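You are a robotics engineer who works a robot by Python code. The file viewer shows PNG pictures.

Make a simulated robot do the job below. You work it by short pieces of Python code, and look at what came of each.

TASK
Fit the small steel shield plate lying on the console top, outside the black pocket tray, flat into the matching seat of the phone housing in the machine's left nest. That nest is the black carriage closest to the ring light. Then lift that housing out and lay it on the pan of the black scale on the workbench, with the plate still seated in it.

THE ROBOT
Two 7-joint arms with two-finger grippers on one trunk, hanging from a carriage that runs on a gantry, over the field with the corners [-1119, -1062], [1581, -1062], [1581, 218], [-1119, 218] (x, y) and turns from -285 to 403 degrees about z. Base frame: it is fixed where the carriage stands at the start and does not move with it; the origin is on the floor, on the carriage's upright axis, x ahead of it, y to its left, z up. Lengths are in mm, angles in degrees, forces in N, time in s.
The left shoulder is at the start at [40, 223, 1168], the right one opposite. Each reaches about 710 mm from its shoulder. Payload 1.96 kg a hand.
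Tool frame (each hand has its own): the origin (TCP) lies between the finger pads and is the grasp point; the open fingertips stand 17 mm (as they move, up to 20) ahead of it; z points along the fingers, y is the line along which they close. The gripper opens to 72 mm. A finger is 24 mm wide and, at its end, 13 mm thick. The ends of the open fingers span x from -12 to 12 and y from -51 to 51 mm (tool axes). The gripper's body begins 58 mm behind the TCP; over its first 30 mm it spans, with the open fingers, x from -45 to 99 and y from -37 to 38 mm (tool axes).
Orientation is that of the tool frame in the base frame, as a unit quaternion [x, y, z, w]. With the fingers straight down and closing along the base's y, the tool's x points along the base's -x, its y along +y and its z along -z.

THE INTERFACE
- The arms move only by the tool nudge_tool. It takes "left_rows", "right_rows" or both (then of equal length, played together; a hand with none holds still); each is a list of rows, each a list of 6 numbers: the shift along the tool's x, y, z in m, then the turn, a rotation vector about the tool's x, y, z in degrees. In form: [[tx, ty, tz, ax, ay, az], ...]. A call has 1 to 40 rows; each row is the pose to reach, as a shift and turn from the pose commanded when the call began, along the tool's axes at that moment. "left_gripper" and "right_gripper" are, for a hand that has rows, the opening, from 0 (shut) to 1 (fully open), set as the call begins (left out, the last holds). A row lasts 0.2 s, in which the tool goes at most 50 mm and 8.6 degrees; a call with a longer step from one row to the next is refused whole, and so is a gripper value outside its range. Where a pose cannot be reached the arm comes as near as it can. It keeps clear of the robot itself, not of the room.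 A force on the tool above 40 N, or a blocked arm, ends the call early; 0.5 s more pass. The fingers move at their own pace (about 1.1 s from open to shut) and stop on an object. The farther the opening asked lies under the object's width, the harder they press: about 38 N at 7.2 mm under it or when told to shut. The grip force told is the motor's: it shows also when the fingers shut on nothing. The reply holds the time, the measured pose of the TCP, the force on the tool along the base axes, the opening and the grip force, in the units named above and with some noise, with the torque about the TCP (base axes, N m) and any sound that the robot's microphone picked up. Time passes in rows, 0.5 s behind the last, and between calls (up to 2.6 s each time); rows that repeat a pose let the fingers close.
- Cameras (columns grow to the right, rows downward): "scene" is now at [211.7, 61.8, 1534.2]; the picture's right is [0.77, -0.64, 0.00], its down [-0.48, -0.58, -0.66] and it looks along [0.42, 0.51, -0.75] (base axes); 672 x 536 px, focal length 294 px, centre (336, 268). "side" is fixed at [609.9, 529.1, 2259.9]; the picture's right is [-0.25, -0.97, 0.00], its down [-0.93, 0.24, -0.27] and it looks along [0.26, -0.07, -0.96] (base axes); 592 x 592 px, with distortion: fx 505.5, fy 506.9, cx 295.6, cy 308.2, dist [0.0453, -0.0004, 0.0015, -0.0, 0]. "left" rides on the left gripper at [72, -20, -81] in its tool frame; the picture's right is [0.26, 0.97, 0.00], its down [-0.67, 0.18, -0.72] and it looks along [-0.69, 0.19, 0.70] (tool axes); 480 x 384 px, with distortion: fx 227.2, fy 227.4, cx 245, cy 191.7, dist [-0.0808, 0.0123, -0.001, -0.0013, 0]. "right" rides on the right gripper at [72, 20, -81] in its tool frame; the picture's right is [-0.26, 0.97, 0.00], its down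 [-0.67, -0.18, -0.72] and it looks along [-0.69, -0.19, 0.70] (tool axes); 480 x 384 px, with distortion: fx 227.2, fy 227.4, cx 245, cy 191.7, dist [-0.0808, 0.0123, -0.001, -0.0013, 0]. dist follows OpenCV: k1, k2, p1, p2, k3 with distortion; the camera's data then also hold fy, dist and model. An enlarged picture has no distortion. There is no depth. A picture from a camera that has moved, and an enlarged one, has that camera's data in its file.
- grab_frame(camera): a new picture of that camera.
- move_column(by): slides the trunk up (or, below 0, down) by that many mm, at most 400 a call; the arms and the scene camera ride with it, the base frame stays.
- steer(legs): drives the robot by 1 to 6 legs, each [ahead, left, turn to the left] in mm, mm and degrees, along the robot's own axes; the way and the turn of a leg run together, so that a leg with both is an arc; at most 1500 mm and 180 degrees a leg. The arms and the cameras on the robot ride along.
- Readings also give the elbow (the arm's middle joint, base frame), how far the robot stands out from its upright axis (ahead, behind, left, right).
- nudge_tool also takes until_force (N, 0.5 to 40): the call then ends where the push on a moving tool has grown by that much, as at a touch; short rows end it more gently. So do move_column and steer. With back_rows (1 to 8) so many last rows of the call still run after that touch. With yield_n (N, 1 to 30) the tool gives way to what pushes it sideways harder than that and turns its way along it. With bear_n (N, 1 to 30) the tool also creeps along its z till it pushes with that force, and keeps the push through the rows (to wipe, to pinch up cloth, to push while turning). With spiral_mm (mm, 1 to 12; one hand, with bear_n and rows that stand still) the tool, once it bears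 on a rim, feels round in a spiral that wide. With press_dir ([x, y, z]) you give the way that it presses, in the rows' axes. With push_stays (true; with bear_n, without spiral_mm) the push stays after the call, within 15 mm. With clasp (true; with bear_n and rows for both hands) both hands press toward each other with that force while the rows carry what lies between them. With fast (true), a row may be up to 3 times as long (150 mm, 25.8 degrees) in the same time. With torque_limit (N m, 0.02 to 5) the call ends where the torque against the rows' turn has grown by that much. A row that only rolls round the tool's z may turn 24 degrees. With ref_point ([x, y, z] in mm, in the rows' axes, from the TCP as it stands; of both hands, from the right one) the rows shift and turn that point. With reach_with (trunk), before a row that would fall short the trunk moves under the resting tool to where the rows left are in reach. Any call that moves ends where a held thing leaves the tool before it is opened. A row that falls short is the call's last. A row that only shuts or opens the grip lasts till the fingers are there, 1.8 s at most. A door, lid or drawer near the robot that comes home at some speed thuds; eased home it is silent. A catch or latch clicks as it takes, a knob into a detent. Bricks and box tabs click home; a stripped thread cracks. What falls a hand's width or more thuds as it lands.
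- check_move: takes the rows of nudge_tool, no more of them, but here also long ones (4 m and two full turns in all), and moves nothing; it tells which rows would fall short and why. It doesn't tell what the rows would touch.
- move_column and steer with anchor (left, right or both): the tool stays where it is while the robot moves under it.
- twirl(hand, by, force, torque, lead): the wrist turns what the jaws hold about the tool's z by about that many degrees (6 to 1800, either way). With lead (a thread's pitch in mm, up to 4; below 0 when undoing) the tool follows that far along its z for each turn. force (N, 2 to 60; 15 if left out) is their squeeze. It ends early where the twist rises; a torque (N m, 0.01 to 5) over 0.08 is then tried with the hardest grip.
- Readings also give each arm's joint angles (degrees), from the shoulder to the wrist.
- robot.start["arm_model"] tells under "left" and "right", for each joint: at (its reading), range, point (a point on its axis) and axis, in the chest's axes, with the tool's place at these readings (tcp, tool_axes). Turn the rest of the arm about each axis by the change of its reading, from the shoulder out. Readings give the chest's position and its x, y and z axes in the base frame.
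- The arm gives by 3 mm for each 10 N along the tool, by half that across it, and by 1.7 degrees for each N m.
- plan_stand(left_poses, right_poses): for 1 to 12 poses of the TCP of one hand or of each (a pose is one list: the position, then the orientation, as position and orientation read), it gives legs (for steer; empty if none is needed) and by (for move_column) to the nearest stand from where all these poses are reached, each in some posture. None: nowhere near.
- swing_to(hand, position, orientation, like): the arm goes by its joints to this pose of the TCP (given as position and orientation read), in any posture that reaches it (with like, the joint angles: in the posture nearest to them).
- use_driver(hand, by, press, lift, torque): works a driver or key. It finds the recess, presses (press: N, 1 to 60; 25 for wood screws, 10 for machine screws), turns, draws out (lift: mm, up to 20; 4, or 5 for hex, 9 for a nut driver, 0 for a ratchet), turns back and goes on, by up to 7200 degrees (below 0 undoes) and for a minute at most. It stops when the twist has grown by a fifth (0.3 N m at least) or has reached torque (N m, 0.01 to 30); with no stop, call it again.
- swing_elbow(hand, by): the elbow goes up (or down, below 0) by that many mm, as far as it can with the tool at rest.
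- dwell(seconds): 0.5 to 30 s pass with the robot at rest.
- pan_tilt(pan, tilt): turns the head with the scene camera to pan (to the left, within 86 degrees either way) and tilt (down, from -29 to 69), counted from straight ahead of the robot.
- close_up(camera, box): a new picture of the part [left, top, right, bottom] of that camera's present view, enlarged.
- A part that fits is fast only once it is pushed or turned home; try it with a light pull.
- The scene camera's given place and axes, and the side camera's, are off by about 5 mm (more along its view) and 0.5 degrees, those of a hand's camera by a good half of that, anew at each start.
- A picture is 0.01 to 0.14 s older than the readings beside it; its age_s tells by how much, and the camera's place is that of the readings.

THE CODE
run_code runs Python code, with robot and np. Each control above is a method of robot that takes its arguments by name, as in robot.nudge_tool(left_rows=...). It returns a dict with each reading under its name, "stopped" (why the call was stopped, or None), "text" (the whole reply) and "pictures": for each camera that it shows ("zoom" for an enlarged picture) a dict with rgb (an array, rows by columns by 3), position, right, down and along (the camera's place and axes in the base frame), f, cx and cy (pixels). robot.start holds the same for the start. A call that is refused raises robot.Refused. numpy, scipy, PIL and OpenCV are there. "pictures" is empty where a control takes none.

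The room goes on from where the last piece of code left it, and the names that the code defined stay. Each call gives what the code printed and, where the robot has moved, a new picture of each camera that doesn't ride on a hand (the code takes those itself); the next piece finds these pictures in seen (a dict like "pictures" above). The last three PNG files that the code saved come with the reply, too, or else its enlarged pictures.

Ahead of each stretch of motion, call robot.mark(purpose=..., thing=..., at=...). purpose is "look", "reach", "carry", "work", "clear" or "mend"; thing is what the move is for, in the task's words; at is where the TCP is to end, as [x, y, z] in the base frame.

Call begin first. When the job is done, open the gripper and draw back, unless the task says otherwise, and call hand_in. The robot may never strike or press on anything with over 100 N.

Request:
begin()

```text
The code runs in /workdir/runs/start0.
t: 0.0
left_position: [278.3, 374.3, 1182.8]
left_orientation: [0.0, 1.0, -0.001, 0.0]
left_force: [-1.2, -0.4, 0.9]
left_torque: [0.02, 0.03, 0.0]
left_finger_gap: 72.1
left_gripper_force: 0.1
left_joint angles: [169.6, -11.8, -53.4, 111.8, -40.7, -66.1, -14.6]
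left_elbow: [103.4, 192.1, 1421.2]
right_position: [367.5, 5.3, 1217.1]
right_orientation: [0.0, 1.0, -0.001, -0.001]
right_force: [0.7, 0.4, 0.1]
right_torque: [0.02, -0.01, -0.02]
right_finger_gap: 72.2
right_gripper_force: 0.1
right_joint angles: [158.2, -14.0, 42.6, 70.2, 42.1, -82.6, 2.4]
right_elbow: [146.3, -142.0, 1391.1]
trunk travel left (down, up): [-491.0, 349.0]
robot x, y, heading: [0.9, -1.0, 0.2]
stands out: [413.0, 94.0, 426.0, 284.0]
chest position: [-0.3, 0.7, 1167.6]
chest axes: [[1.0, 0.0, 0.0], [0.0, 1.0, 0.0], [0.0, 0.0, 1.0]]
head pan, tilt: [50.1, 48.6]
at 0 s; pictures: scene, side
```

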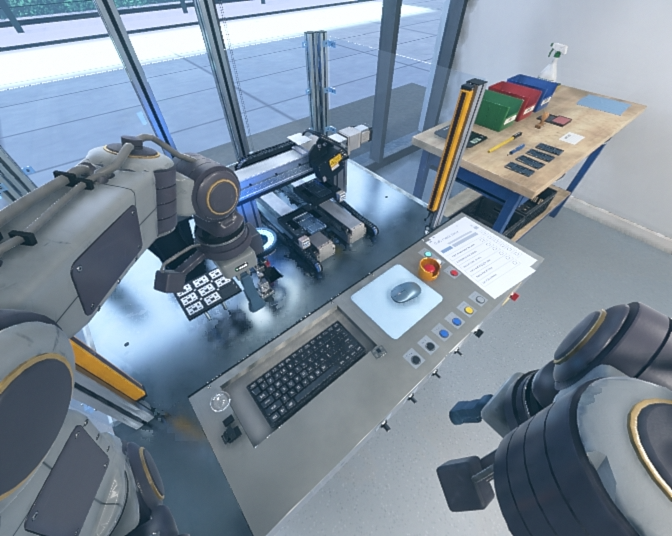

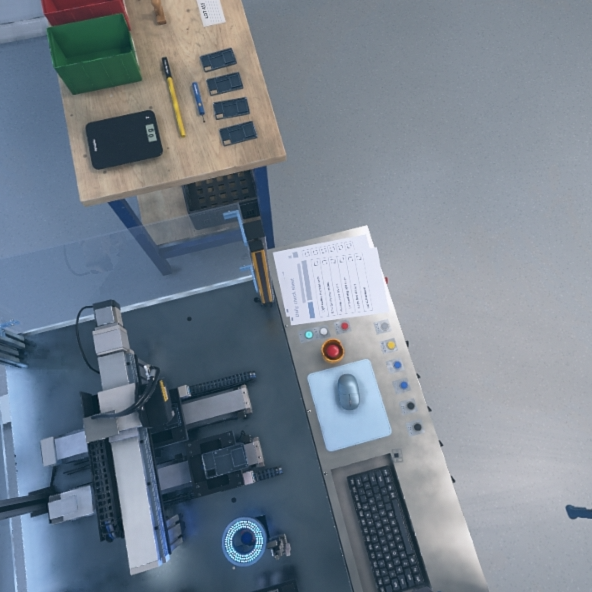

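```python
from PIL import Image
import cv2
def save(p,name): Image.fromarray(np.array(p['rgb']).astype(np.uint8)).save(name)
print(robot.start.keys())
print(robot.start['arm_model'])
def cu(cam,box,name):
    r=robot.close_up(camera=cam,box=box)
    p=list(r['pictures'].values())[0]
    save(p,name); return p
a=cu('scene',[150,190,350,350],'a.png')
b=cu('side',[170,400,330,592],'b.png')
c=cu('scene',[170,340,330,470],'c.png')
print({k:v for k,v in a.items() if k!='rgb'}, a['rgb'].shape)
print({k:v for k,v in robot.start['pictures']['side'].items() if k!='rgb'})
```

```text
dict_keys(['stopped', 'text', 't', 'left_position', 'left_orientation', 'left_force', 'left_torque', 'left_finger_gap', 'left_gripper_force', 'left_joint angles', 'left_elbow', 'right_position', 'right_orientation', 'right_force', 'right_torque', 'right_finger_gap', 'right_gripper_force', 'right_joint angles', 'right_elbow', 'trunk travel left (down, up)', 'robot x, y, heading', 'stands out', 'chest position', 'chest axes', 'head pan, tilt', 'pictures', 'arm_model'])
{'left': {'at': [169.6, -11.76, -53.37, 111.76, -40.68, -66.06, -14.58], 'range': [[-66.0, 170.0], [-23.0, 147.0], [-147.0, 147.0], [2.0, 144.0], [-84.0, 84.0], [-115.0, 115.0], [-172.0, 172.0]], 'point': [[40.0, 157.9, 0.0], [40.0, 222.7, 0.0], [53.8, 206.8, 75.3], [103.2, 191.4, 252.4], [217.5, 358.5, 215.0], [278.9, 374.5, 186.9], [278.9, 374.5, 131.9]], 'axis': [[0.0, -1.0, 0.0], [-0.9836, 0.0, 0.1805], [-0.1768, 0.2038, -0.9629], [-0.7674, 0.5841, 0.2645], [0.3927, 0.1021, 0.914], [0.2516, -0.9678, 0.0], [-0.0001, 0.0, 1.0]], 'slides': [False, False, False, False, False, False, False], 'tcp': [278.9, 374.5, 13.9], 'tool_axes': [[-1.0, 0.0001, -0.0001], [0.0001, 1.0, 0.0], [0.0001, 0.0, -1.0]]}, 'right': {'at': [158.24, -14.0, 42.63,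 70.23, 42.06, -82.61, 2.39], 'range': [[-66.0, 170.0], [-23.0, 147.0], [-147.0, 147.0], [2.0, 144.0], [-84.0, 84.0], [-115.0, 115.0], [-172.0, 172.0]], 'point': [[40.0, -157.9, 0.0], [40.0, -222.7, 0.0], [68.1, -203.8, 70.5], [151.0, -141.4, 223.0], [298.9, 1.6, 231.2], [367.7, 4.5, 222.3], [367.7, 4.5, 167.3]], 'axis': [[0.0, -1.0, 0.0], [0.9287, 0.0, -0.3708], [0.3598, 0.2419, 0.9011], [-0.695, 0.7139, 0.0858], [-0.128, -0.0054, -0.9918], [0.042, -0.9991, 0.0], [0.0006, 0.0, -1.0]], 'slides': [False, False, False, False, False, False, False], 'tcp': [367.8, 4.5, 49.3], 'tool_axes': [[-1.0, -0.0004, -0.0006], [-0.0004, 1.0, 0.0], [0.0006, 0.0, -1.0]]}}
{'position': array([ 211.7,   61.8, 1534.2]), 'right': array([ 0.7675, -0.6411,  0.    ]), 'down': array([-0.4807, -0.5755, -0.6616]), 'along': array([ 0.4241,  0.5077, -0.7499]), 'f': 983.8, 'cx': 624.1, 'cy': 261.3, 'age_s': 0.035} (536, 672, 3)
{'position': array([ 609.9,  529.1, 2259.9]), 'right': array([-0.2529, -0.9675,  0.    ]), 'down': array([-0.9315,  0.2435, -0.2703]), 'along': array([ 0.2615, -0.0684, -0.9628]), 'f': 505.5, 'cx': 295.6, 'cy': 308.2, 'fy': 506.9, 'dist': array([ 0.0453, -0.0004,  0.0015, -0.    ,  0.    ]), 'model': 'radial', 'age_s': 0.041}
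at 0 s; pictures: a.png, b.png, c.png
```

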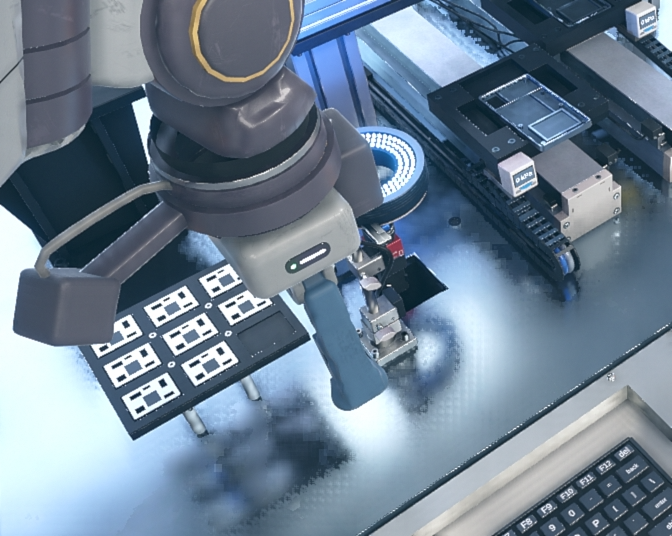

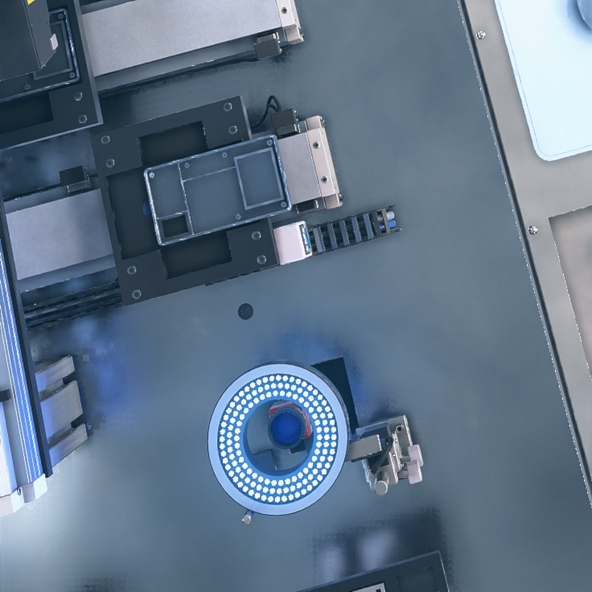

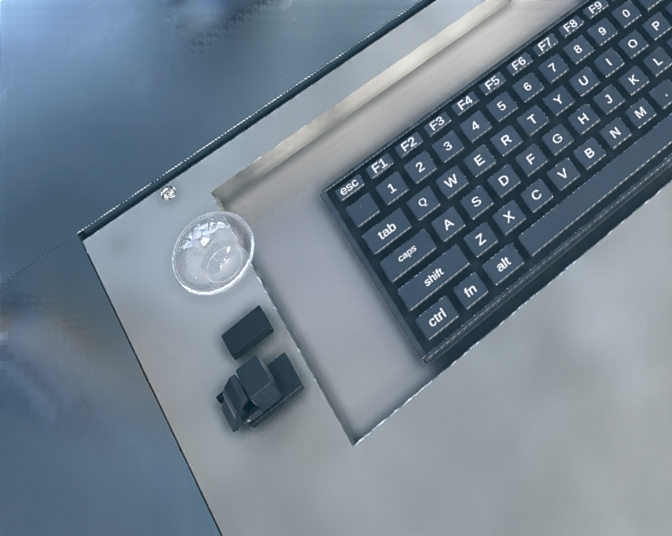

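```python
a=cu('scene',[355,332,405,372],'a.png')
b=cu('side',[378,437,418,477],'b.png')
c=cu('side',[185,420,265,500],'c.png')
for p in (a,b,c): print({k:v for k,v in p.items() if k!='rgb'}, p['rgb'].shape)
```

```text
{'position': array([ 211.7,   61.8, 1534.2]), 'right': array([ 0.7675, -0.6411,  0.    ]), 'down': array([-0.4807, -0.5755, -0.6616]), 'along': array([ 0.4241,  0.5077, -0.7499]), 'f': 3935.4, 'cx': -253.6, 'cy': -857.6, 'age_s': 0.035} (536, 672, 3)
{'position': array([ 609.9,  529.1, 2259.9]), 'right': array([-0.2529, -0.9675,  0.    ]), 'down': array([-0.9315,  0.2435, -0.2703]), 'along': array([ 0.2615, -0.0684, -0.9628]), 'f': 7512.0, 'cx': -1216.2, 'cy': -1893.3, 'age_s': 0.041} (592, 592, 3)
{'position': array([ 609.9,  529.1, 2259.9]), 'right': array([-0.2529, -0.9675,  0.    ]), 'down': array([-0.9315,  0.2435, -0.2703]), 'along': array([ 0.2615, -0.0684, -0.9628]), 'f': 3756.0, 'cx': 817.6, 'cy': -820.9, 'age_s': 0.041} (592, 592, 3)
at 0 s; pictures: a.png, b.png, c.png
```

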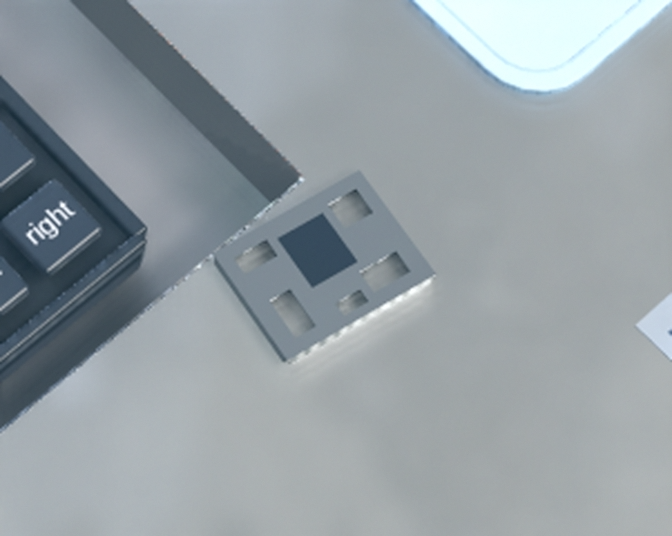

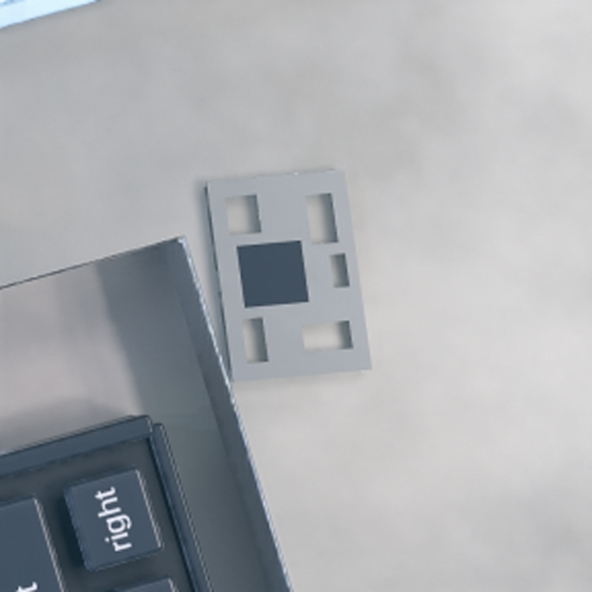

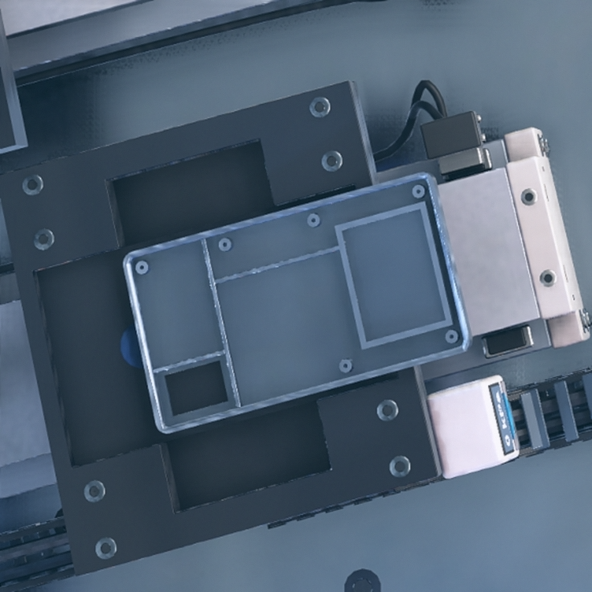

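```python
from scipy.spatial.transform import Rotation as R
np.set_printoptions(precision=2,suppress=True)
def ray(p,u,v):
    f=p['f']; fy=p.get('fy',f)
    x=(u-p['cx'])/f; y=(v-p['cy'])/fy
    if 'dist' in p and p['dist'] is not None:
        K=np.array([[f,0,p['cx']],[0,fy,p['cy']],[0,0,1]])
        x,y=cv2.undistortPoints(np.array([[[u,v]]],float),K,np.array(p['dist']))[0,0]
    d=x*np.array(p['right'])+y*np.array(p['down'])+np.array(p['along'])
    return np.array(p['position'],float),d/np.linalg.norm(d)
def tri(*obs):
    A=np.zeros((3,3));b=np.zeros(3);rs=[]
    for p,(u,v) in obs:
        o,d=ray(p,u,v);M=np.eye(3)-np.outer(d,d);A+=M;b+=M@o;rs.append((o,M))
    X=np.linalg.solve(A,b)
    return X,[round(float(np.linalg.norm(M@(X-o))),1) for o,M in rs]
def onz(p,uv,z):
    o,d=ray(p,*uv);return o+d*(z-o[2])/d[2]
def proj(p,X):
    X=np.array(X,float)-np.array(p['position'])
    c=np.array([X@np.array(p['right']),X@np.array(p['down']),X@np.array(p['along'])])
    f=p['f']; fy=p.get('fy',f)
    if 'dist' in p and p['dist'] is not None:
        K=np.array([[f,0,p['cx']],[0,fy,p['cy']],[0,0,1]])
        return cv2.projectPoints(c[None],np.zeros(3),np.zeros(3),K,np.array(p['dist']))[0][0,0]
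    return np.array([p['cx']+f*c[0]/c[2],p['cy']+fy*c[1]/c[2]])
plS,plT,hoT=a,b,c
P=[]
for s,t in zip([(360,171),(436,273),(286,361),(215,258)],[(207,183),(343,170),(371,369),(233,381)]):
    X,e=tri((plS,s),(plT,t));P.append(X);print(X,e)
P=np.array(P);print([np.linalg.norm(P[i]-P[i-1]) for i in range(4)],P.mean(0))
hoS=cu('scene',[275,195,345,251],'a.png')
scS=cu('scene',[425,110,495,166],'b.png')
scT=cu('side',[70,90,180,200],'c.png')
```

```text
[547.75 268.45 792.74] [0.1, 0.1]
[543.48 243.05 792.88] [0.2, 0.2]
[507.7  249.13 792.4 ] [0.5, 0.5]
[512.36 274.28 791.22] [0.1, 0.1]
[np.float64(35.90424439727251), np.float64(25.757492242651526), np.float64(36.29988429179997), np.float64(25.597259859449665)] [527.82 258.73 792.31]
at 0 s; pictures: a.png, b.png, c.png
```

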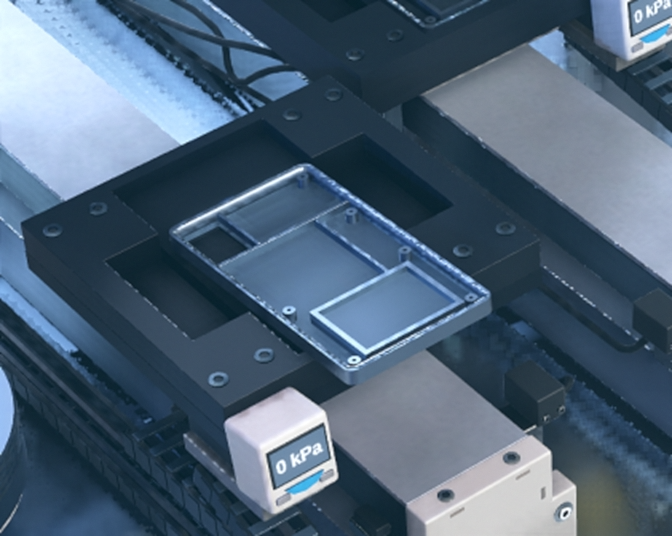

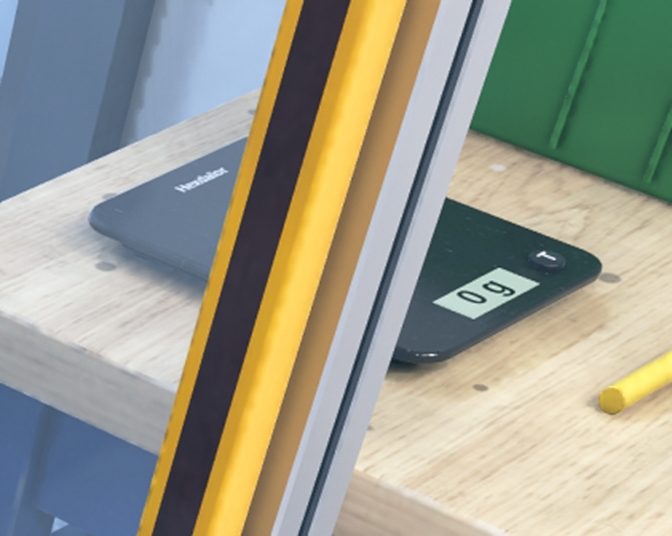

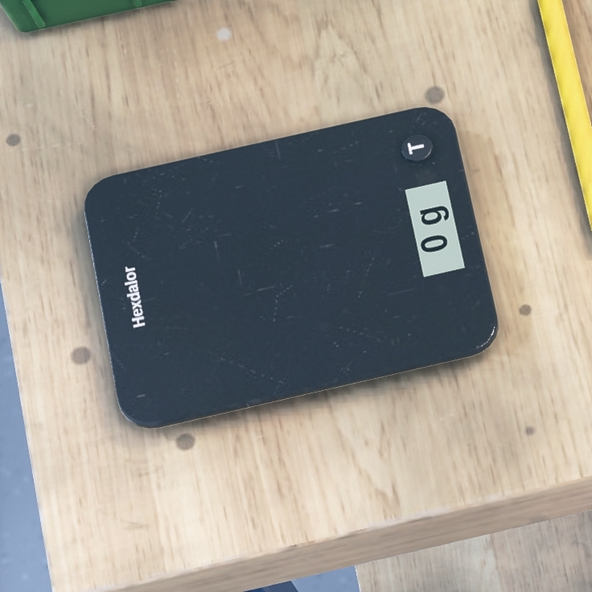

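```python
seS=cu('scene',[300,215,330,239],'a.png')
seT=cu('side',[222,440,254,472],'b.png')
ho2=cu('scene',[288,208,330,241],'c.png')
```

```text
at 0 s; pictures: a.png, b.png, c.png
```

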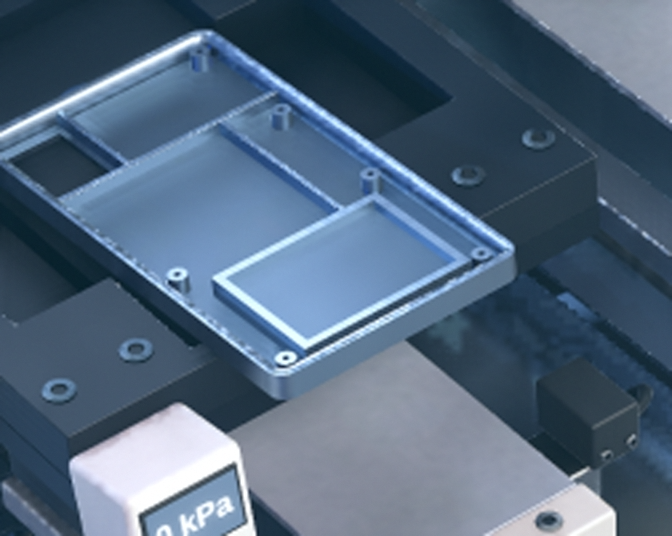

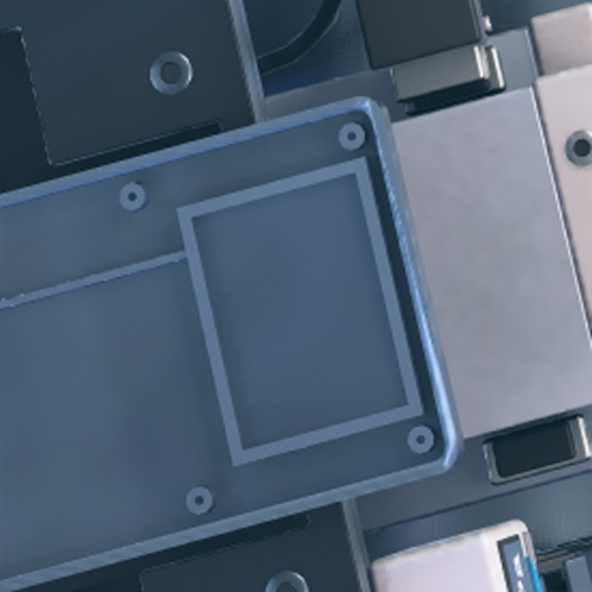

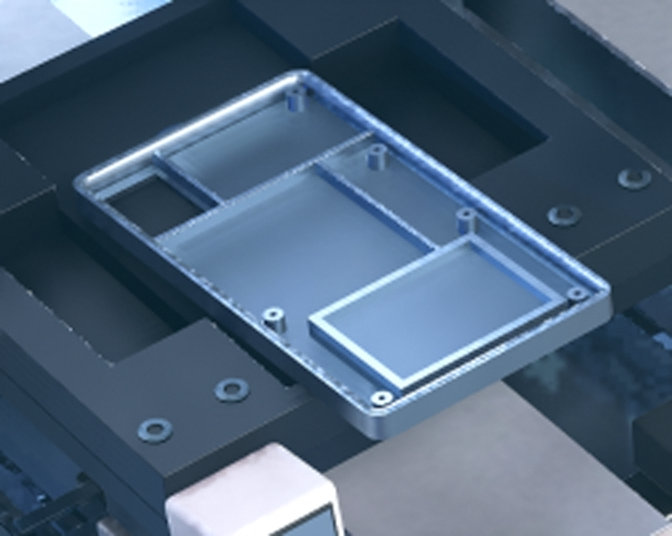

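```python
def T(lbl,pa,la,pb,lb):
    out=[]
    print(lbl)
    for s,t in zip(la,lb):
        X,e=tri((pa,s),(pb,t));out.append(X);print('  ',X,e)
    out=np.array(out)
    if len(out)==4: print('  sides',np.array([np.linalg.norm(out[i]-out[i-1]) for i in range(4)]),'mean',out.mean(0))
    return out
boss=T('boss',seS,[(371,175),(480,254),(286,357),(177,275)],seT,[(132,196),(351,136),(420,439),(199,500)])
so=T('seat outer',seS,[(376,193),(470,262),(306,347),(213,277)],seT,[(177,209),(366,157),(423,413),(234,465)])
si=np.array([onz(seT,uv,so[:,2].mean()) for uv in [(191,217),(358,171),(408,405),(243,451)]]);print(si,[np.linalg.norm(si[i]-si[i-1]) for i in range(4)])
T('boss far',ho2,[(296,94),(376,150)],hoT,[(142,267),(225,244)])
T('screws',hoS,[(505,229),(462,251),(264,355),(218,379),(97,208),(52,230),(292,115),(334,95)],hoT,[(319,106),(332,160),(387,409),(400,466),(94,490),(106,548),(43,239),(33,185)])
T('hous corners',ho2,[(301,70),(610,287),(374,418),(75,181)],hoT,[(126,255),(432,175),(468,347),(160,431)])
T('side pockets',hoS,[(360,134),(453,204),(105,259),(196,341)],hoT,[(108,179),(260,139),(177,513),(330,469)])
T('scale',scS,[(546,257),(503,267),(540,284),(474,320),(433,301),(609,277),(481,387),(105,266),(497,167)],scT,[(416,148),(405,189),(446,181),(465,268),(423,277),(434,94),(525,310),(185,441),(223,33)])
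```

```text
boss
   [659.61 698.41 894.16] [0.7, 0.7]
   [659.46 660.49 897.34] [0.5, 0.5]
   [609.24 660.26 897.87] [0.5, 0.5]
   [609.17 698.27 894.46] [0.6, 0.6]
  sides [50.44 38.05 50.23 38.17] mean [634.37 679.36 895.96]
seat outer
   [655.6  691.34 895.92] [0.8, 0.8]
   [655.47 658.71 898.54] [0.5, 0.5]
   [613.16 658.67 899.4 ] [0.6, 0.6]
   [613.19 691.12 896.42] [0.7, 0.7]
  sides [42.41 32.73 42.32 32.59] mean [634.36 674.96 897.57]
[[653.09 689.62 897.57]
 [653.26 660.9  897.57]
 [614.57 661.32 897.57]
 [614.38 689.49 897.57]] [np.float64(38.716890911647134), np.float64(28.715532469339283), np.float64(38.69483037920838), np.float64(28.172306031877675)]
boss far
   [659.59 760.58 888.73] [0.9, 0.9]
   [659.5  730.46 891.83] [0.6, 0.6]
screws
   [697.1  688.49 890.53] [0.6, 0.6]
   [677.65 688.22 890.9 ] [0.4, 0.4]
   [591.31 688.03 891.16] [0.4, 0.4]
   [571.99 687.79 891.54] [0.5, 0.5]
   [591.16 791.56 891.06] [0.6, 0.6]
   [571.75 791.3  891.26] [0.8, 0.8]
   [677.62 791.93 890.36] [1.0, 1.0]
   [696.61 791.51 890.7 ] [1.1, 1.1]
hous corners
   [664.71 765.12 890.01] [0.6, 0.6]
   [663.48 654.19 901.14] [0.5, 0.5]
   [604.13 655.58 898.37] [0.3, 0.3]
   [604.64 765.49 890.1 ] [1.0, 1.0]
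  sides [ 60.07 111.49  59.43 110.22] mean [634.24 710.09 894.9 ]
side pockets
   [691.16 766.28 889.95] [0.1, 0.1]
   [691.25 711.11 890.94] [0.6, 0.6]
   [576.88 765.12 891.89] [1.0, 1.0]
   [577.8  711.16 889.5 ] [1.3, 1.3]
  sides [126.05  55.18 126.49  54.02] mean [634.27 738.42 890.57]
scale
   [1719.48  724.36  861.06] [3.1, 3.1]
   [1695.89  735.16  858.82] [4.0, 4.0]
   [1694.68  711.52  858.68] [3.2, 3.2]
   [1634.43  711.46  858.08] [3.1, 3.1]
   [1634.02  735.92  859.21] [3.3, 3.3]
   [1770.52  709.93  840.37] [3.3, 3.3]
   [1610.41  684.81  840.5 ] [3.1, 3.1]
   [1575.54  892.23  839.63] [2.7, 2.7]
   [1846.25  826.16  839.77] [3.4, 3.4]
at 0 s; pictures: none, as the robot has not moved
```

```python
gS=cu('scene',[220,110,420,270],'a.png')
gT=cu('side',[20,290,300,580],'b.png')
pT=cu('side',[190,170,400,380],'c.png')
```

```text
at 0 s; pictures: a.png, b.png, c.png
```

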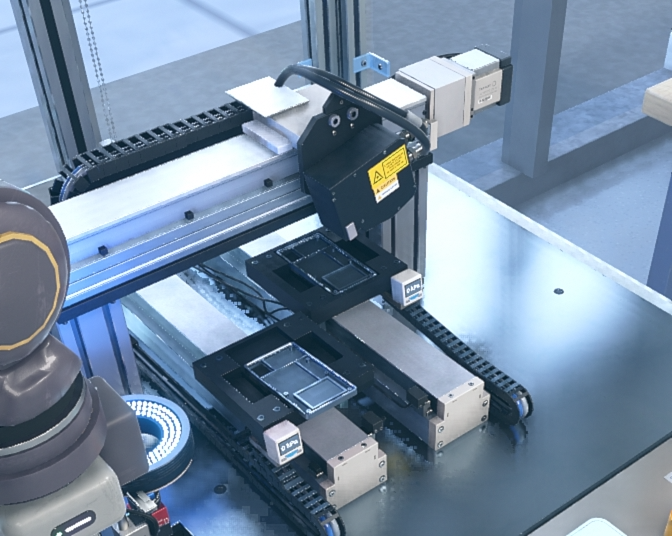

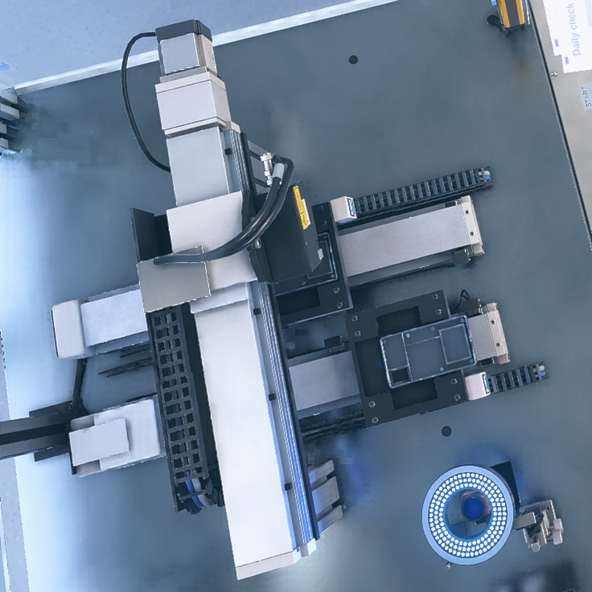

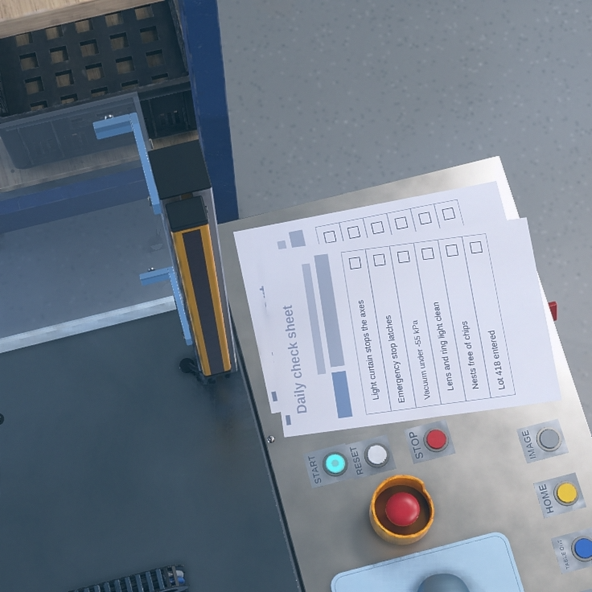

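```python
pS=cu('scene',[340,60,620,290],'a.png')
lS=cu('scene',[0,280,300,536],'b.png')
uS=cu('scene',[0,0,336,268],'c.png')
```

```text
at 0 s; pictures: a.png, b.png, c.png
```

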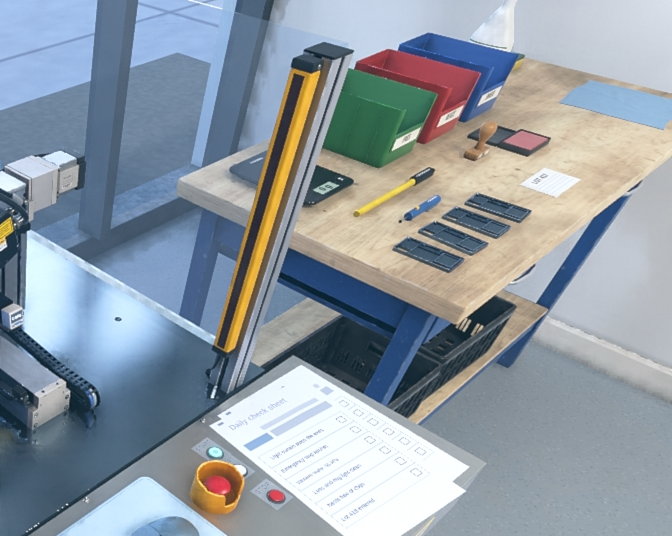

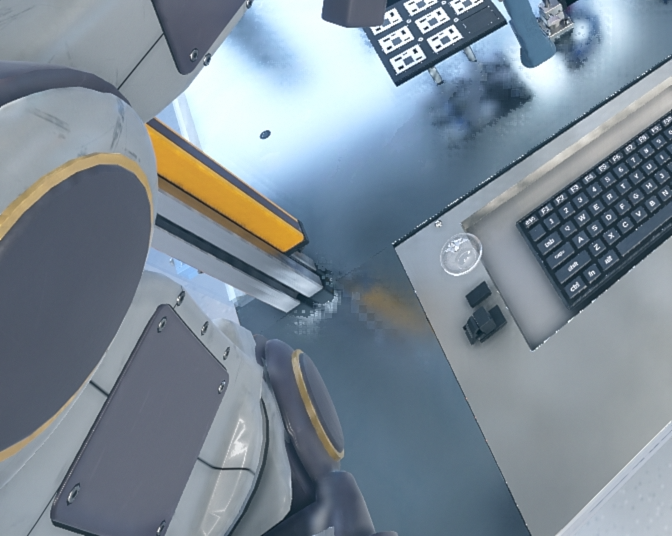

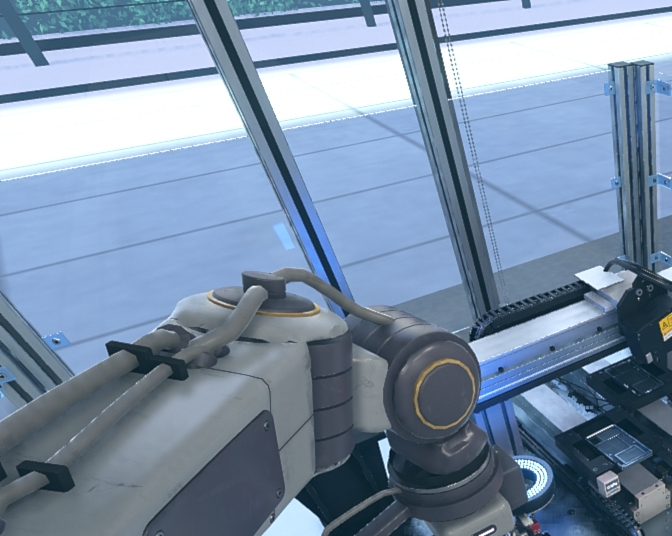

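```python
S0=robot.start['pictures']['scene'];T0=robot.start['pictures']['side']
T('post top',pS,[(353,50),(334,58),(304,49),(324,42)],pT,[(201,139),(211,187),(159,199),(149,150)])
T('console',pS,[(486,463),(215,453),(276,495),(218,485),(118,319)],pT,[(498,156),(335,463),(435,438),(402,510),(0,420)])
T('bridge',gS,[(103,250),(189,215),(268,183),(559,291),(220,489),(226,92)],gT,[(287,486),(272,396),(258,313),(353,60),(446,431),(145,312)])
T('laser',gS,[(367,172),(404,145)],gT,[(300,230),(293,187)])
for uv in [(394,245),(530,536),(672,420),(557,536),(330,295),(287,312)]: print(uv,onz(lS,uv,790))
for uv in [(486,591),(368,226),(352,591)]: print(uv,onz(T0,uv,790))
for uv in [(81,201),(286,156),(240,0)]: print('bench',uv,onz(T0,uv,840))
for uv in [(83,180),(448,100),(503,345),(123,435),(416,148)]: print('scale',uv,onz(scT,uv,858))
T('bin',pS,[(437,93),(392,112),(382,167)],T0,[(122,14),(135,52),(142,82)])
```

```text
post top
   [1082.55  481.05 1279.39] [1.0, 1.0]
   [1043.99  481.96 1278.35] [0.2, 0.2]
   [1044.71  521.25 1278.21] [0.6, 0.6]
   [1084.64  520.15 1278.33] [0.2, 0.2]
  sides [39.17 38.58 39.29 39.94] mean [1063.97  501.1  1278.57]
console
   [1216.59  136.2   788.47] [2.0, 2.0]
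   [921.04 406.53 791.16] [0.5, 0.5]
   [920.11 297.31 792.32] [0.5, 0.5]
   [851.45 354.05 814.5 ] [1.4, 1.4]
   [1056.4   737.96  792.41] [1.3, 1.3]
bridge
   [531.8  879.36 999.02] [1.0, 1.0]
   [629.48 878.7  999.46] [0.6, 0.6]
   [ 724.52  877.11 1001.03] [1.6, 1.6]
   [1058.7   740.33  790.28] [2.2, 2.2]
   [531.73 722.86 790.23] [0.7, 0.7]
   [ 752.37  985.61 1050.58] [0.8, 0.8]
laser
   [ 803.79  809.48 1013.94] [1.5, 1.5]
   [ 851.82  805.43 1029.02] [0.5, 0.5]
(394, 245) [ 87.71 474.91 790.  ]
(530, 536) [ 84.64 151.66 790.  ]
(672, 420) [234.   136.88 790.  ]
(557, 536) [103.17 136.18 790.  ]
(330, 295) [ 12.9  468.15 790.  ]
(287, 312) [-28.62 480.82 790.  ]
(486, 591) [159.68 142.03 790.  ]
(368, 226) [1211.62  135.35  790.  ]
(352, 591) [242.86 474.8  790.  ]
bench (81, 201) [1492.7   979.52  840.  ]
bench (286, 156) [1487.76  331.06  840.  ]
bench (240, 0) [2112.61  334.83  840.  ]
scale (83, 180) [1747.79  920.94  858.  ]
scale (448, 100) [1747.65  702.98  858.  ]
scale (503, 345) [1576.54  701.96  858.  ]
scale (123, 435) [1573.95  923.3   858.  ]
scale (416, 148) [1719.77  727.25  858.  ]
bin
   [2015.55  715.62  969.01] [4.2, 4.2]
   [1856.03  714.34  970.11] [11.3, 11.3]
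   [1869.81  714.24  847.39] [8.5, 8.5]
at 0 s; pictures: none, as the robot has not moved
```

```python
from scipy.optimize import least_squares
AM=robot.start['arm_model']['left']
def fk(q,AM=AM):
    Rm=np.eye(3);t=np.zeros(3);pts=[]
    for i in range(7):
        p=np.array(AM['point'][i]);ax=np.array(AM['axis'][i]);ax=ax/np.linalg.norm(ax)
        pts.append(Rm@p+t)
        Ri=R.from_rotvec(ax*np.radians(q[i]-AM['at'][i])).as_matrix()
        t=t+Rm@(p-Ri@p);Rm=Rm@Ri
    return Rm@np.array(AM['tcp'])+t,Rm@np.array(AM['tool_axes']).T,np.array(pts)
rg=np.array(AM['range']);mid=rg.mean(1);half=(rg[:,1]-rg[:,0])/2
D0=np.diag([-1.,1,-1])
def Rz(a): return R.from_euler('z',a,degrees=True).as_matrix()
def Rx(a): return R.from_euler('x',a,degrees=True).as_matrix()
def ik(X,Rt,stand,q0):
    x,y,h,z=stand
    Xc=Rz(h).T@(np.array(X)-[x,y,z]);Rc=Rz(h).T@Rt
    def f(q):
        p,Rm,_=fk(q)
        return np.r_[p-Xc,300*R.from_matrix(Rm@Rc.T).as_rotvec(),1.0*((q-mid)/half)**3,0.003*(q-q0)]
    s=least_squares(f,np.clip(q0,rg[:,0]+.1,rg[:,1]-.1),bounds=(rg[:,0],rg[:,1]))
    pts=fk(s.x)[2]@Rz(h).T+[x,y,z]
    return s.x,np.linalg.norm(s.fun[:6]),pts
Rpl=Rz(80.5)@D0; Rse=Rx(-4.9)@Rz(90)@D0
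print(Rse)
tg=[([528,259,809],Rpl),([634,676,915],Rse),([634,726,903],Rse),([634,726,1000],Rz(90)@D0)]
for st in [(250,100,0,1168),(280,130,0,1168),(330,100,15,1168),(380,130,30,1168),(420,100,30,1168),(450,150,45,1168)]:
    q=np.array(AM['at']);print(st)
    for X,Rt in tg:
        q,e,pts=ik(X,Rt,st,q);print('   ',q.round(0),round(e,1),'elbow',pts[3].round(0))
poses=[list(X)+list(R.from_matrix(Rt).as_quat()) for X,Rt in tg]
print(robot.plan_stand(left_poses=poses)['text'])
```

```text
[[-0.   -1.    0.  ]
 [-1.    0.   -0.09]
 [ 0.09 -0.   -1.  ]]
(250, 100, 0, 1168)
    [107.  15.  32. 121.  35.   9.  83.] 0.0 elbow [ 541.  377. 1219.]
    [112.  47.  -7.  47.  12. -61.  33.] 0.0 elbow [ 462.  516. 1209.]
    [ 84.  51.   8.  12.  -0. -77.  39.] 10.8 elbow [ 454.  522. 1124.]
    [114.  47. -17.  30.   1. -76.  39.] 0.0 elbow [ 458.  519. 1213.]
(280, 130, 0, 1168)
    [103.  11.  39. 124.  41.  13.  91.] 0.0 elbow [ 577.  387. 1205.]
    [128.  50.  -7.  68.  28. -47.  23.] 0.0 elbow [ 466.  555. 1247.]
    [112.  52.  -2.  47.  23. -59.  20.] 0.0 elbow [ 478.  559. 1202.]
    [133.  46. -12.  55.  39. -59.  11.] 0.0 elbow [ 468.  545. 1267.]
(330, 100, 15, 1168)
    [100.   7.  44. 124.  46.  14.  83.] 0.0 elbow [ 560.  404. 1194.]
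    [113.  36.   4.  55.  24. -55.  23.] 0.0 elbow [ 469.  526. 1225.]
    [ 92.  38.   2.  23.   1. -73.  37.] 0.0 elbow [ 471.  532. 1149.]
    [118.  33. -12.  44.  10. -69.  31.] 0.0 elbow [ 469.  520. 1246.]
(380, 130, 30, 1168)
    [ 93.  -6.  54. 121.  56.  15.  82.] 0.0 elbow [ 551.  428. 1165.]
    [111.  22.  15.  58.  31. -52.  20.] 0.0 elbow [ 463.  542. 1229.]
    [ 98.  21.   3.  35.   8. -66.  33.] 0.0 elbow [ 470.  545. 1175.]
    [117.  18.   1.  48.  22. -66.  24.] 0.0 elbow [ 465.  530. 1254.]
(420, 100, 30, 1168)
    [ 94.  -1.  49. 131.  54.  22.  83.] 0.0 elbow [ 582.  421. 1168.]
    [113.  28.  11.  60.  29. -52.  16.] 0.0 elbow [ 480.  526. 1233.]
    [ 99.  26.   2.  35.   7. -67.  28.] 0.0 elbow [ 490.  530. 1176.]
    [118.  23.  -2.  49.  22. -65.  18.] 0.0 elbow [ 485.  515. 1255.]
(450, 150, 45, 1168)
    [ 87. -15.  57. 124.  65.  20.  81.] 0.0 elbow [ 558.  443. 1139.]
    [110.  12.  23.  60.  36. -50.  15.] 0.0 elbow [ 468.  543. 1231.]
    [100.   8.   8.  39.  15. -64.  25.] 0.0 elbow [ 480.  543. 1184.]
    [116.   8.  10.  50.  29. -64.  16.] 0.0 elbow [ 473.  529. 1258.]
legs: [[300.0, 215.0, 0.0]]
by: 0.0
at 0 s; pictures: scene, side
```

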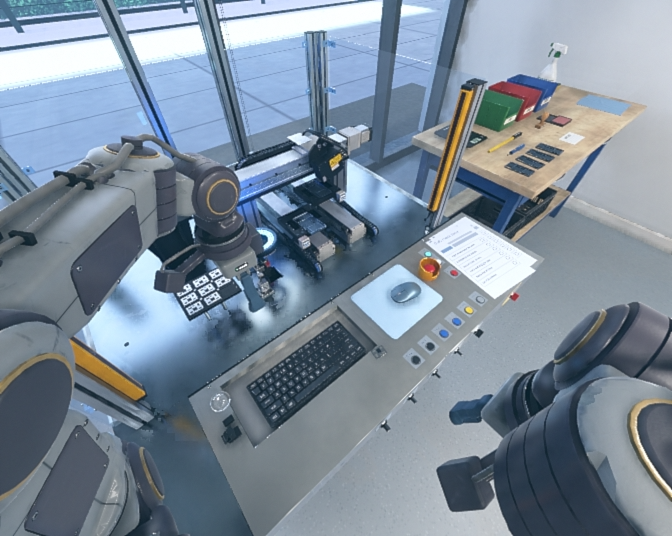

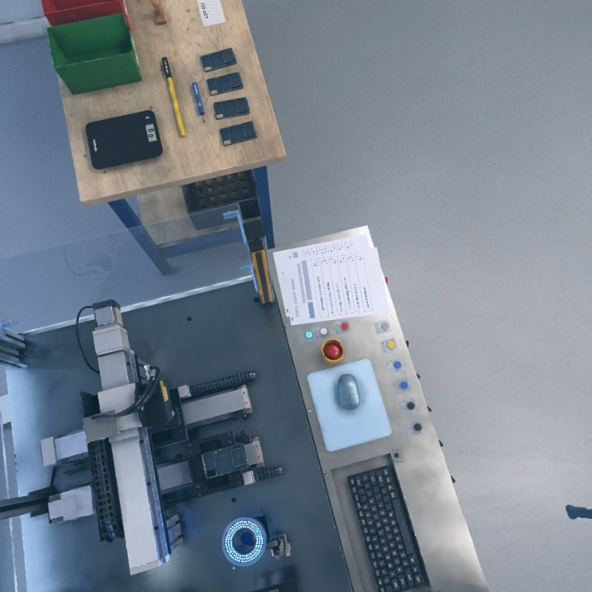

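```python
def gf(cam,name,s=1):
    p=list(robot.grab_frame(camera=cam)['pictures'].values())[0]
    im=Image.fromarray(np.array(p['rgb']).astype(np.uint8))
    if s!=1: im=im.resize((im.width*s,im.height*s),Image.LANCZOS)
    im.save(name);return p
l=gf('left','a.png',2);r_=gf('right','b.png',2)
c=cu('scene',[0,400,170,536],'c.png')
```

```text
at 0 s; pictures: a.png, b.png, c.png
```

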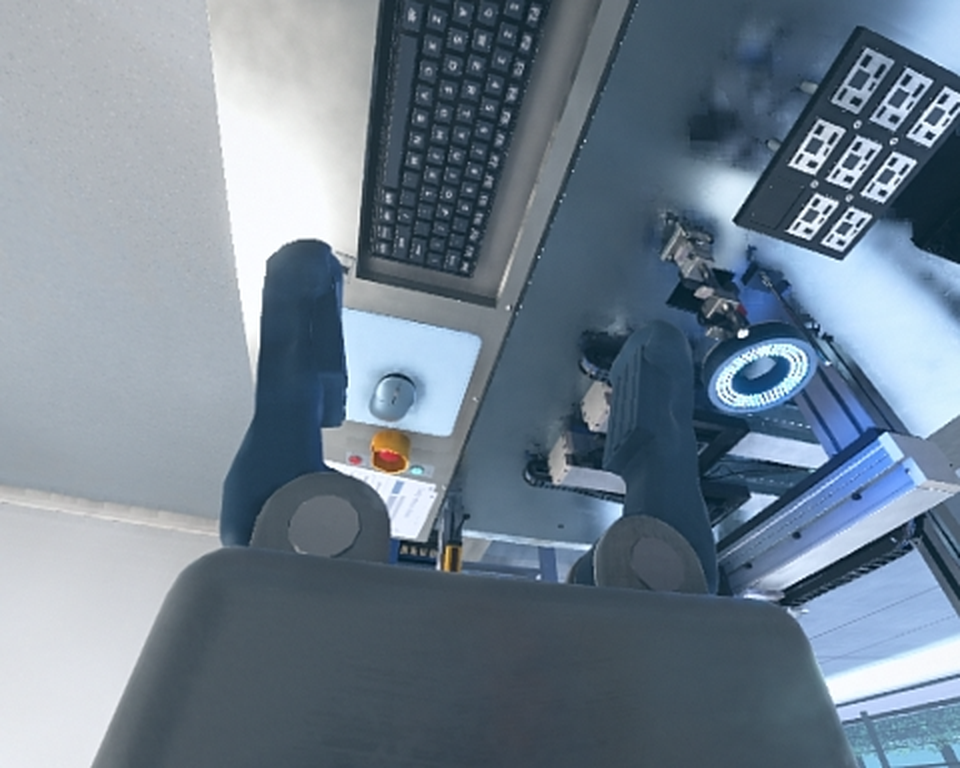

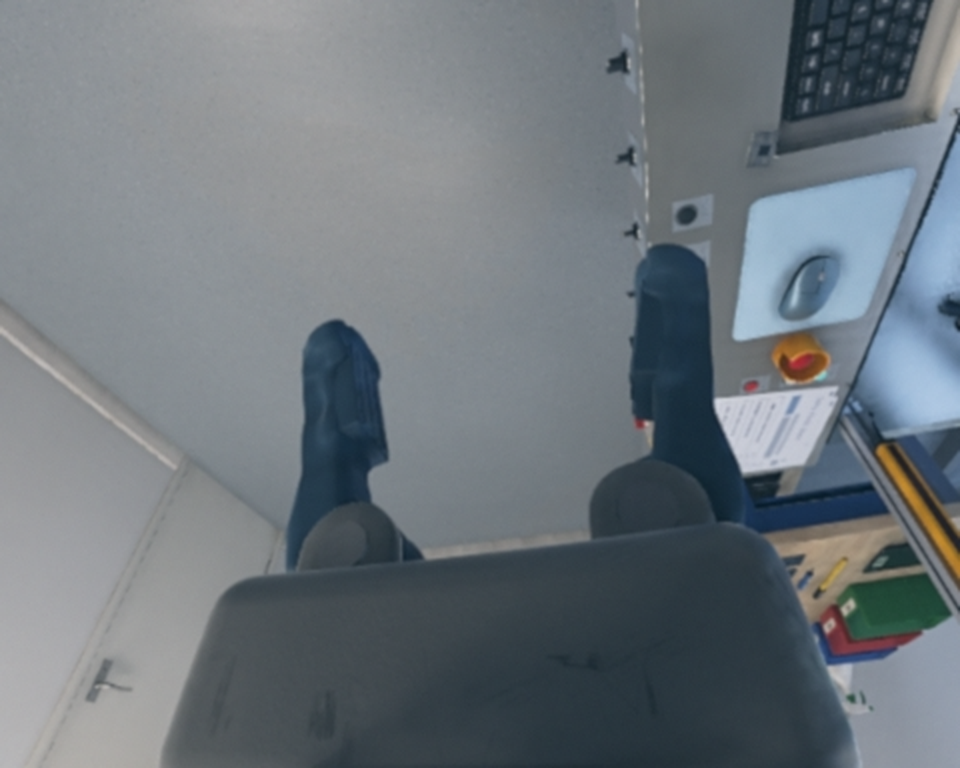

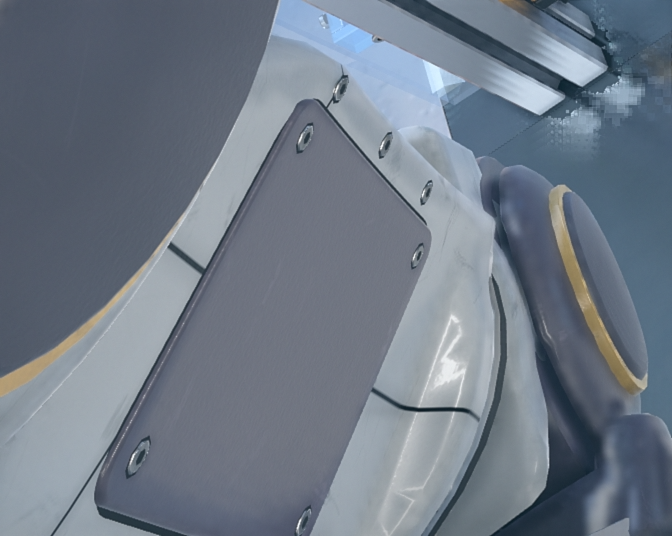

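```python
from scipy.spatial.transform import Slerp
from scipy.interpolate import CubicSpline, PchipInterpolator
last=robot.start
def pose(r=None):
    r=r or last
    return np.array(r['left_position'],float),R.from_quat(r['left_orientation']).as_matrix()
def show(r):
    p,Rm=pose(r)
    print('t',r['t'],'stop',r['stopped'],'pos',p,'rot vs yaw90',R.from_matrix(Rm@(Rz(90)@D0).T).as_rotvec(degrees=True),'F',r['left_force'],'T',r['left_torque'],'gap',r['left_finger_gap'],'gf',r['left_gripper_force'],'q',r['left_joint angles'],'elb',r['left_elbow'],'chest',r['chest position'])
def bez(ctrl,s):
    c=np.array(ctrl,float)
    while len(c)>1: c=c[:-1]*(1-s)+c[1:]*s
    return c[0]
def mkrows(X,Rt=None,via=(),step=30,astep=6,n=None,frm=None):
    p0,R0=frm or pose()
    Rt=R0 if Rt is None else Rt
    ctrl=[p0]+[np.array(v,float) for v in via]+[np.array(X,float)]
    ss=np.linspace(0,1,200);pts=np.array([bez(ctrl,s) for s in ss])
    L=np.r_[0,np.cumsum(np.linalg.norm(np.diff(pts,axis=0),axis=1))]+ss*1e-6
    rv=R.from_matrix(R0.T@Rt).as_rotvec(degrees=True)
    n=n or int(max(2,np.ceil(1.5*L[-1]/step),np.ceil(1.5*np.linalg.norm(rv)/astep)))
    rows=[]
    for i in range(1,n+1):
        u=i/n;e=3*u*u-2*u**3
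        p=bez(ctrl,np.interp(e*L[-1],L,ss))
        rows.append([float(v) for v in np.r_[R0.T@(p-p0)/1000,rv*e]])
    return rows
def go(rows,**k):
    global last
    last=robot.nudge_tool(left_rows=rows,**k);show(last);return last
robot.mark(purpose='reach',thing='steel shield plate',at=[528,259,810])
last=robot.steer(legs=[[180,0,0]]);print(last['text'])
rows=mkrows([528,259,850],Rpl,via=[[528,259,1020]],step=42,astep=8)
print(len(rows),robot.check_move(left_rows=rows)['text'])
print(robot.grab_frame(camera='left')['text'])
```

```text
t: 1.8
left_position: [459.3, 374.2, 1181.2]
left_orientation: [0.0, 1.0, -0.001, 0.0]
left_force: [0.3, 0.7, 0.1]
left_torque: [-0.02, 0.0, -0.01]
left_finger_gap: 72.1
left_gripper_force: 0.0
left_joint angles: [169.6, -11.8, -53.4, 111.8, -40.7, -66.1, -14.6]
left_elbow: [280.8, 190.8, 1423.4]
right_position: [547.3, 4.9, 1217.9]
right_orientation: [0.0, 1.0, -0.001, -0.001]
right_force: [0.0, 0.8, 0.0]
right_torque: [0.0, 0.0, 0.01]
right_finger_gap: 72.2
right_gripper_force: 0.1
right_joint angles: [158.2, -14.0, 42.6, 70.2, 42.1, -82.6, 2.4]
right_elbow: [328.7, -140.4, 1391.4]
trunk travel left (down, up): [-491.0, 349.0]
robot x, y, heading: [181.3, 2.2, 0.1]
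stands out: [413.0, 94.0, 426.0, 284.0]
chest position: [179.6, 0.4, 1168.1]
chest axes: [[1.0, 0.0, 0.0001], [0.0, 1.0, 0.0], [-0.0001, 0.0, 1.0]]
head pan, tilt: [50.1, 48.6]
16 every row is in reach
taken
at 2 s; pictures: scene, side
```

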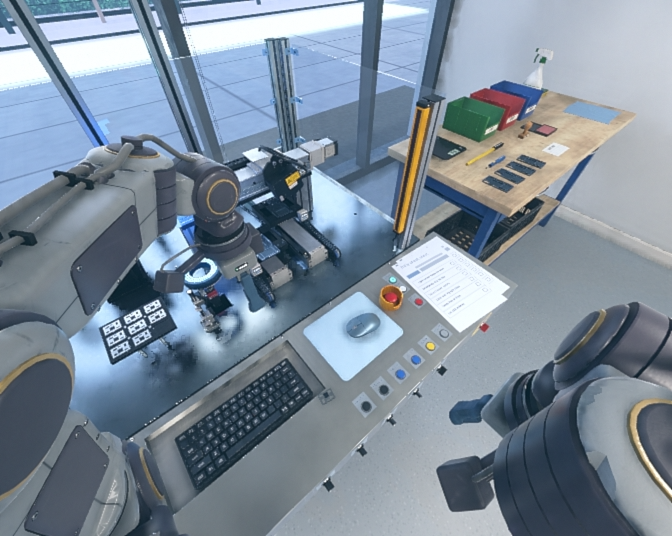

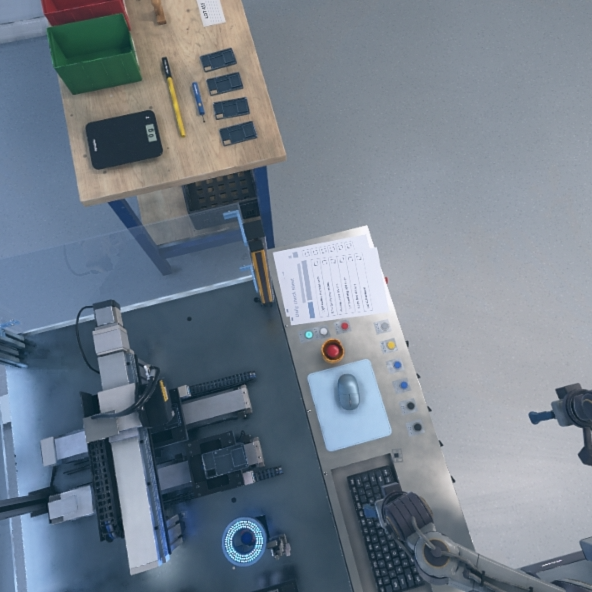

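```python
plS2=cu('scene',[301,376,351,416],'c.png')
frm=(np.array([458.9,374.4,1181.8]),D0)
rows=mkrows([528,259,845],Rpl,via=[[528,259,1020]],step=42,astep=8,frm=frm)
go(rows,left_gripper=46/72)
cmd=(np.array([528,259,845.]),Rpl)
h1=gf('left','a.png',2)
uv=proj(h1,[528,259,800]);print(uv)
h1z=cu('left',[uv[0]-80,uv[1]-50,uv[0]+80,uv[1]+78],'b.png')
```

```text
t 5.5 stop None pos [527.3 259.2 844.6] rot vs yaw90 [ 0.08 -0.08 -9.49] F [-0.1, 0.6, 1.2] T [0.03, -0.02, -0.03] gap 45.9 gf 0.0 q [120.7, -4.1, -13.1, 112.0, -13.4, -9.3, 79.5] elb [458.8, 208.9, 1274.5] chest [180.1, 0.4, 1168.3]
[244.79 131.04]
at 5 s; pictures: scene, side, c.png, a.png, b.png
```

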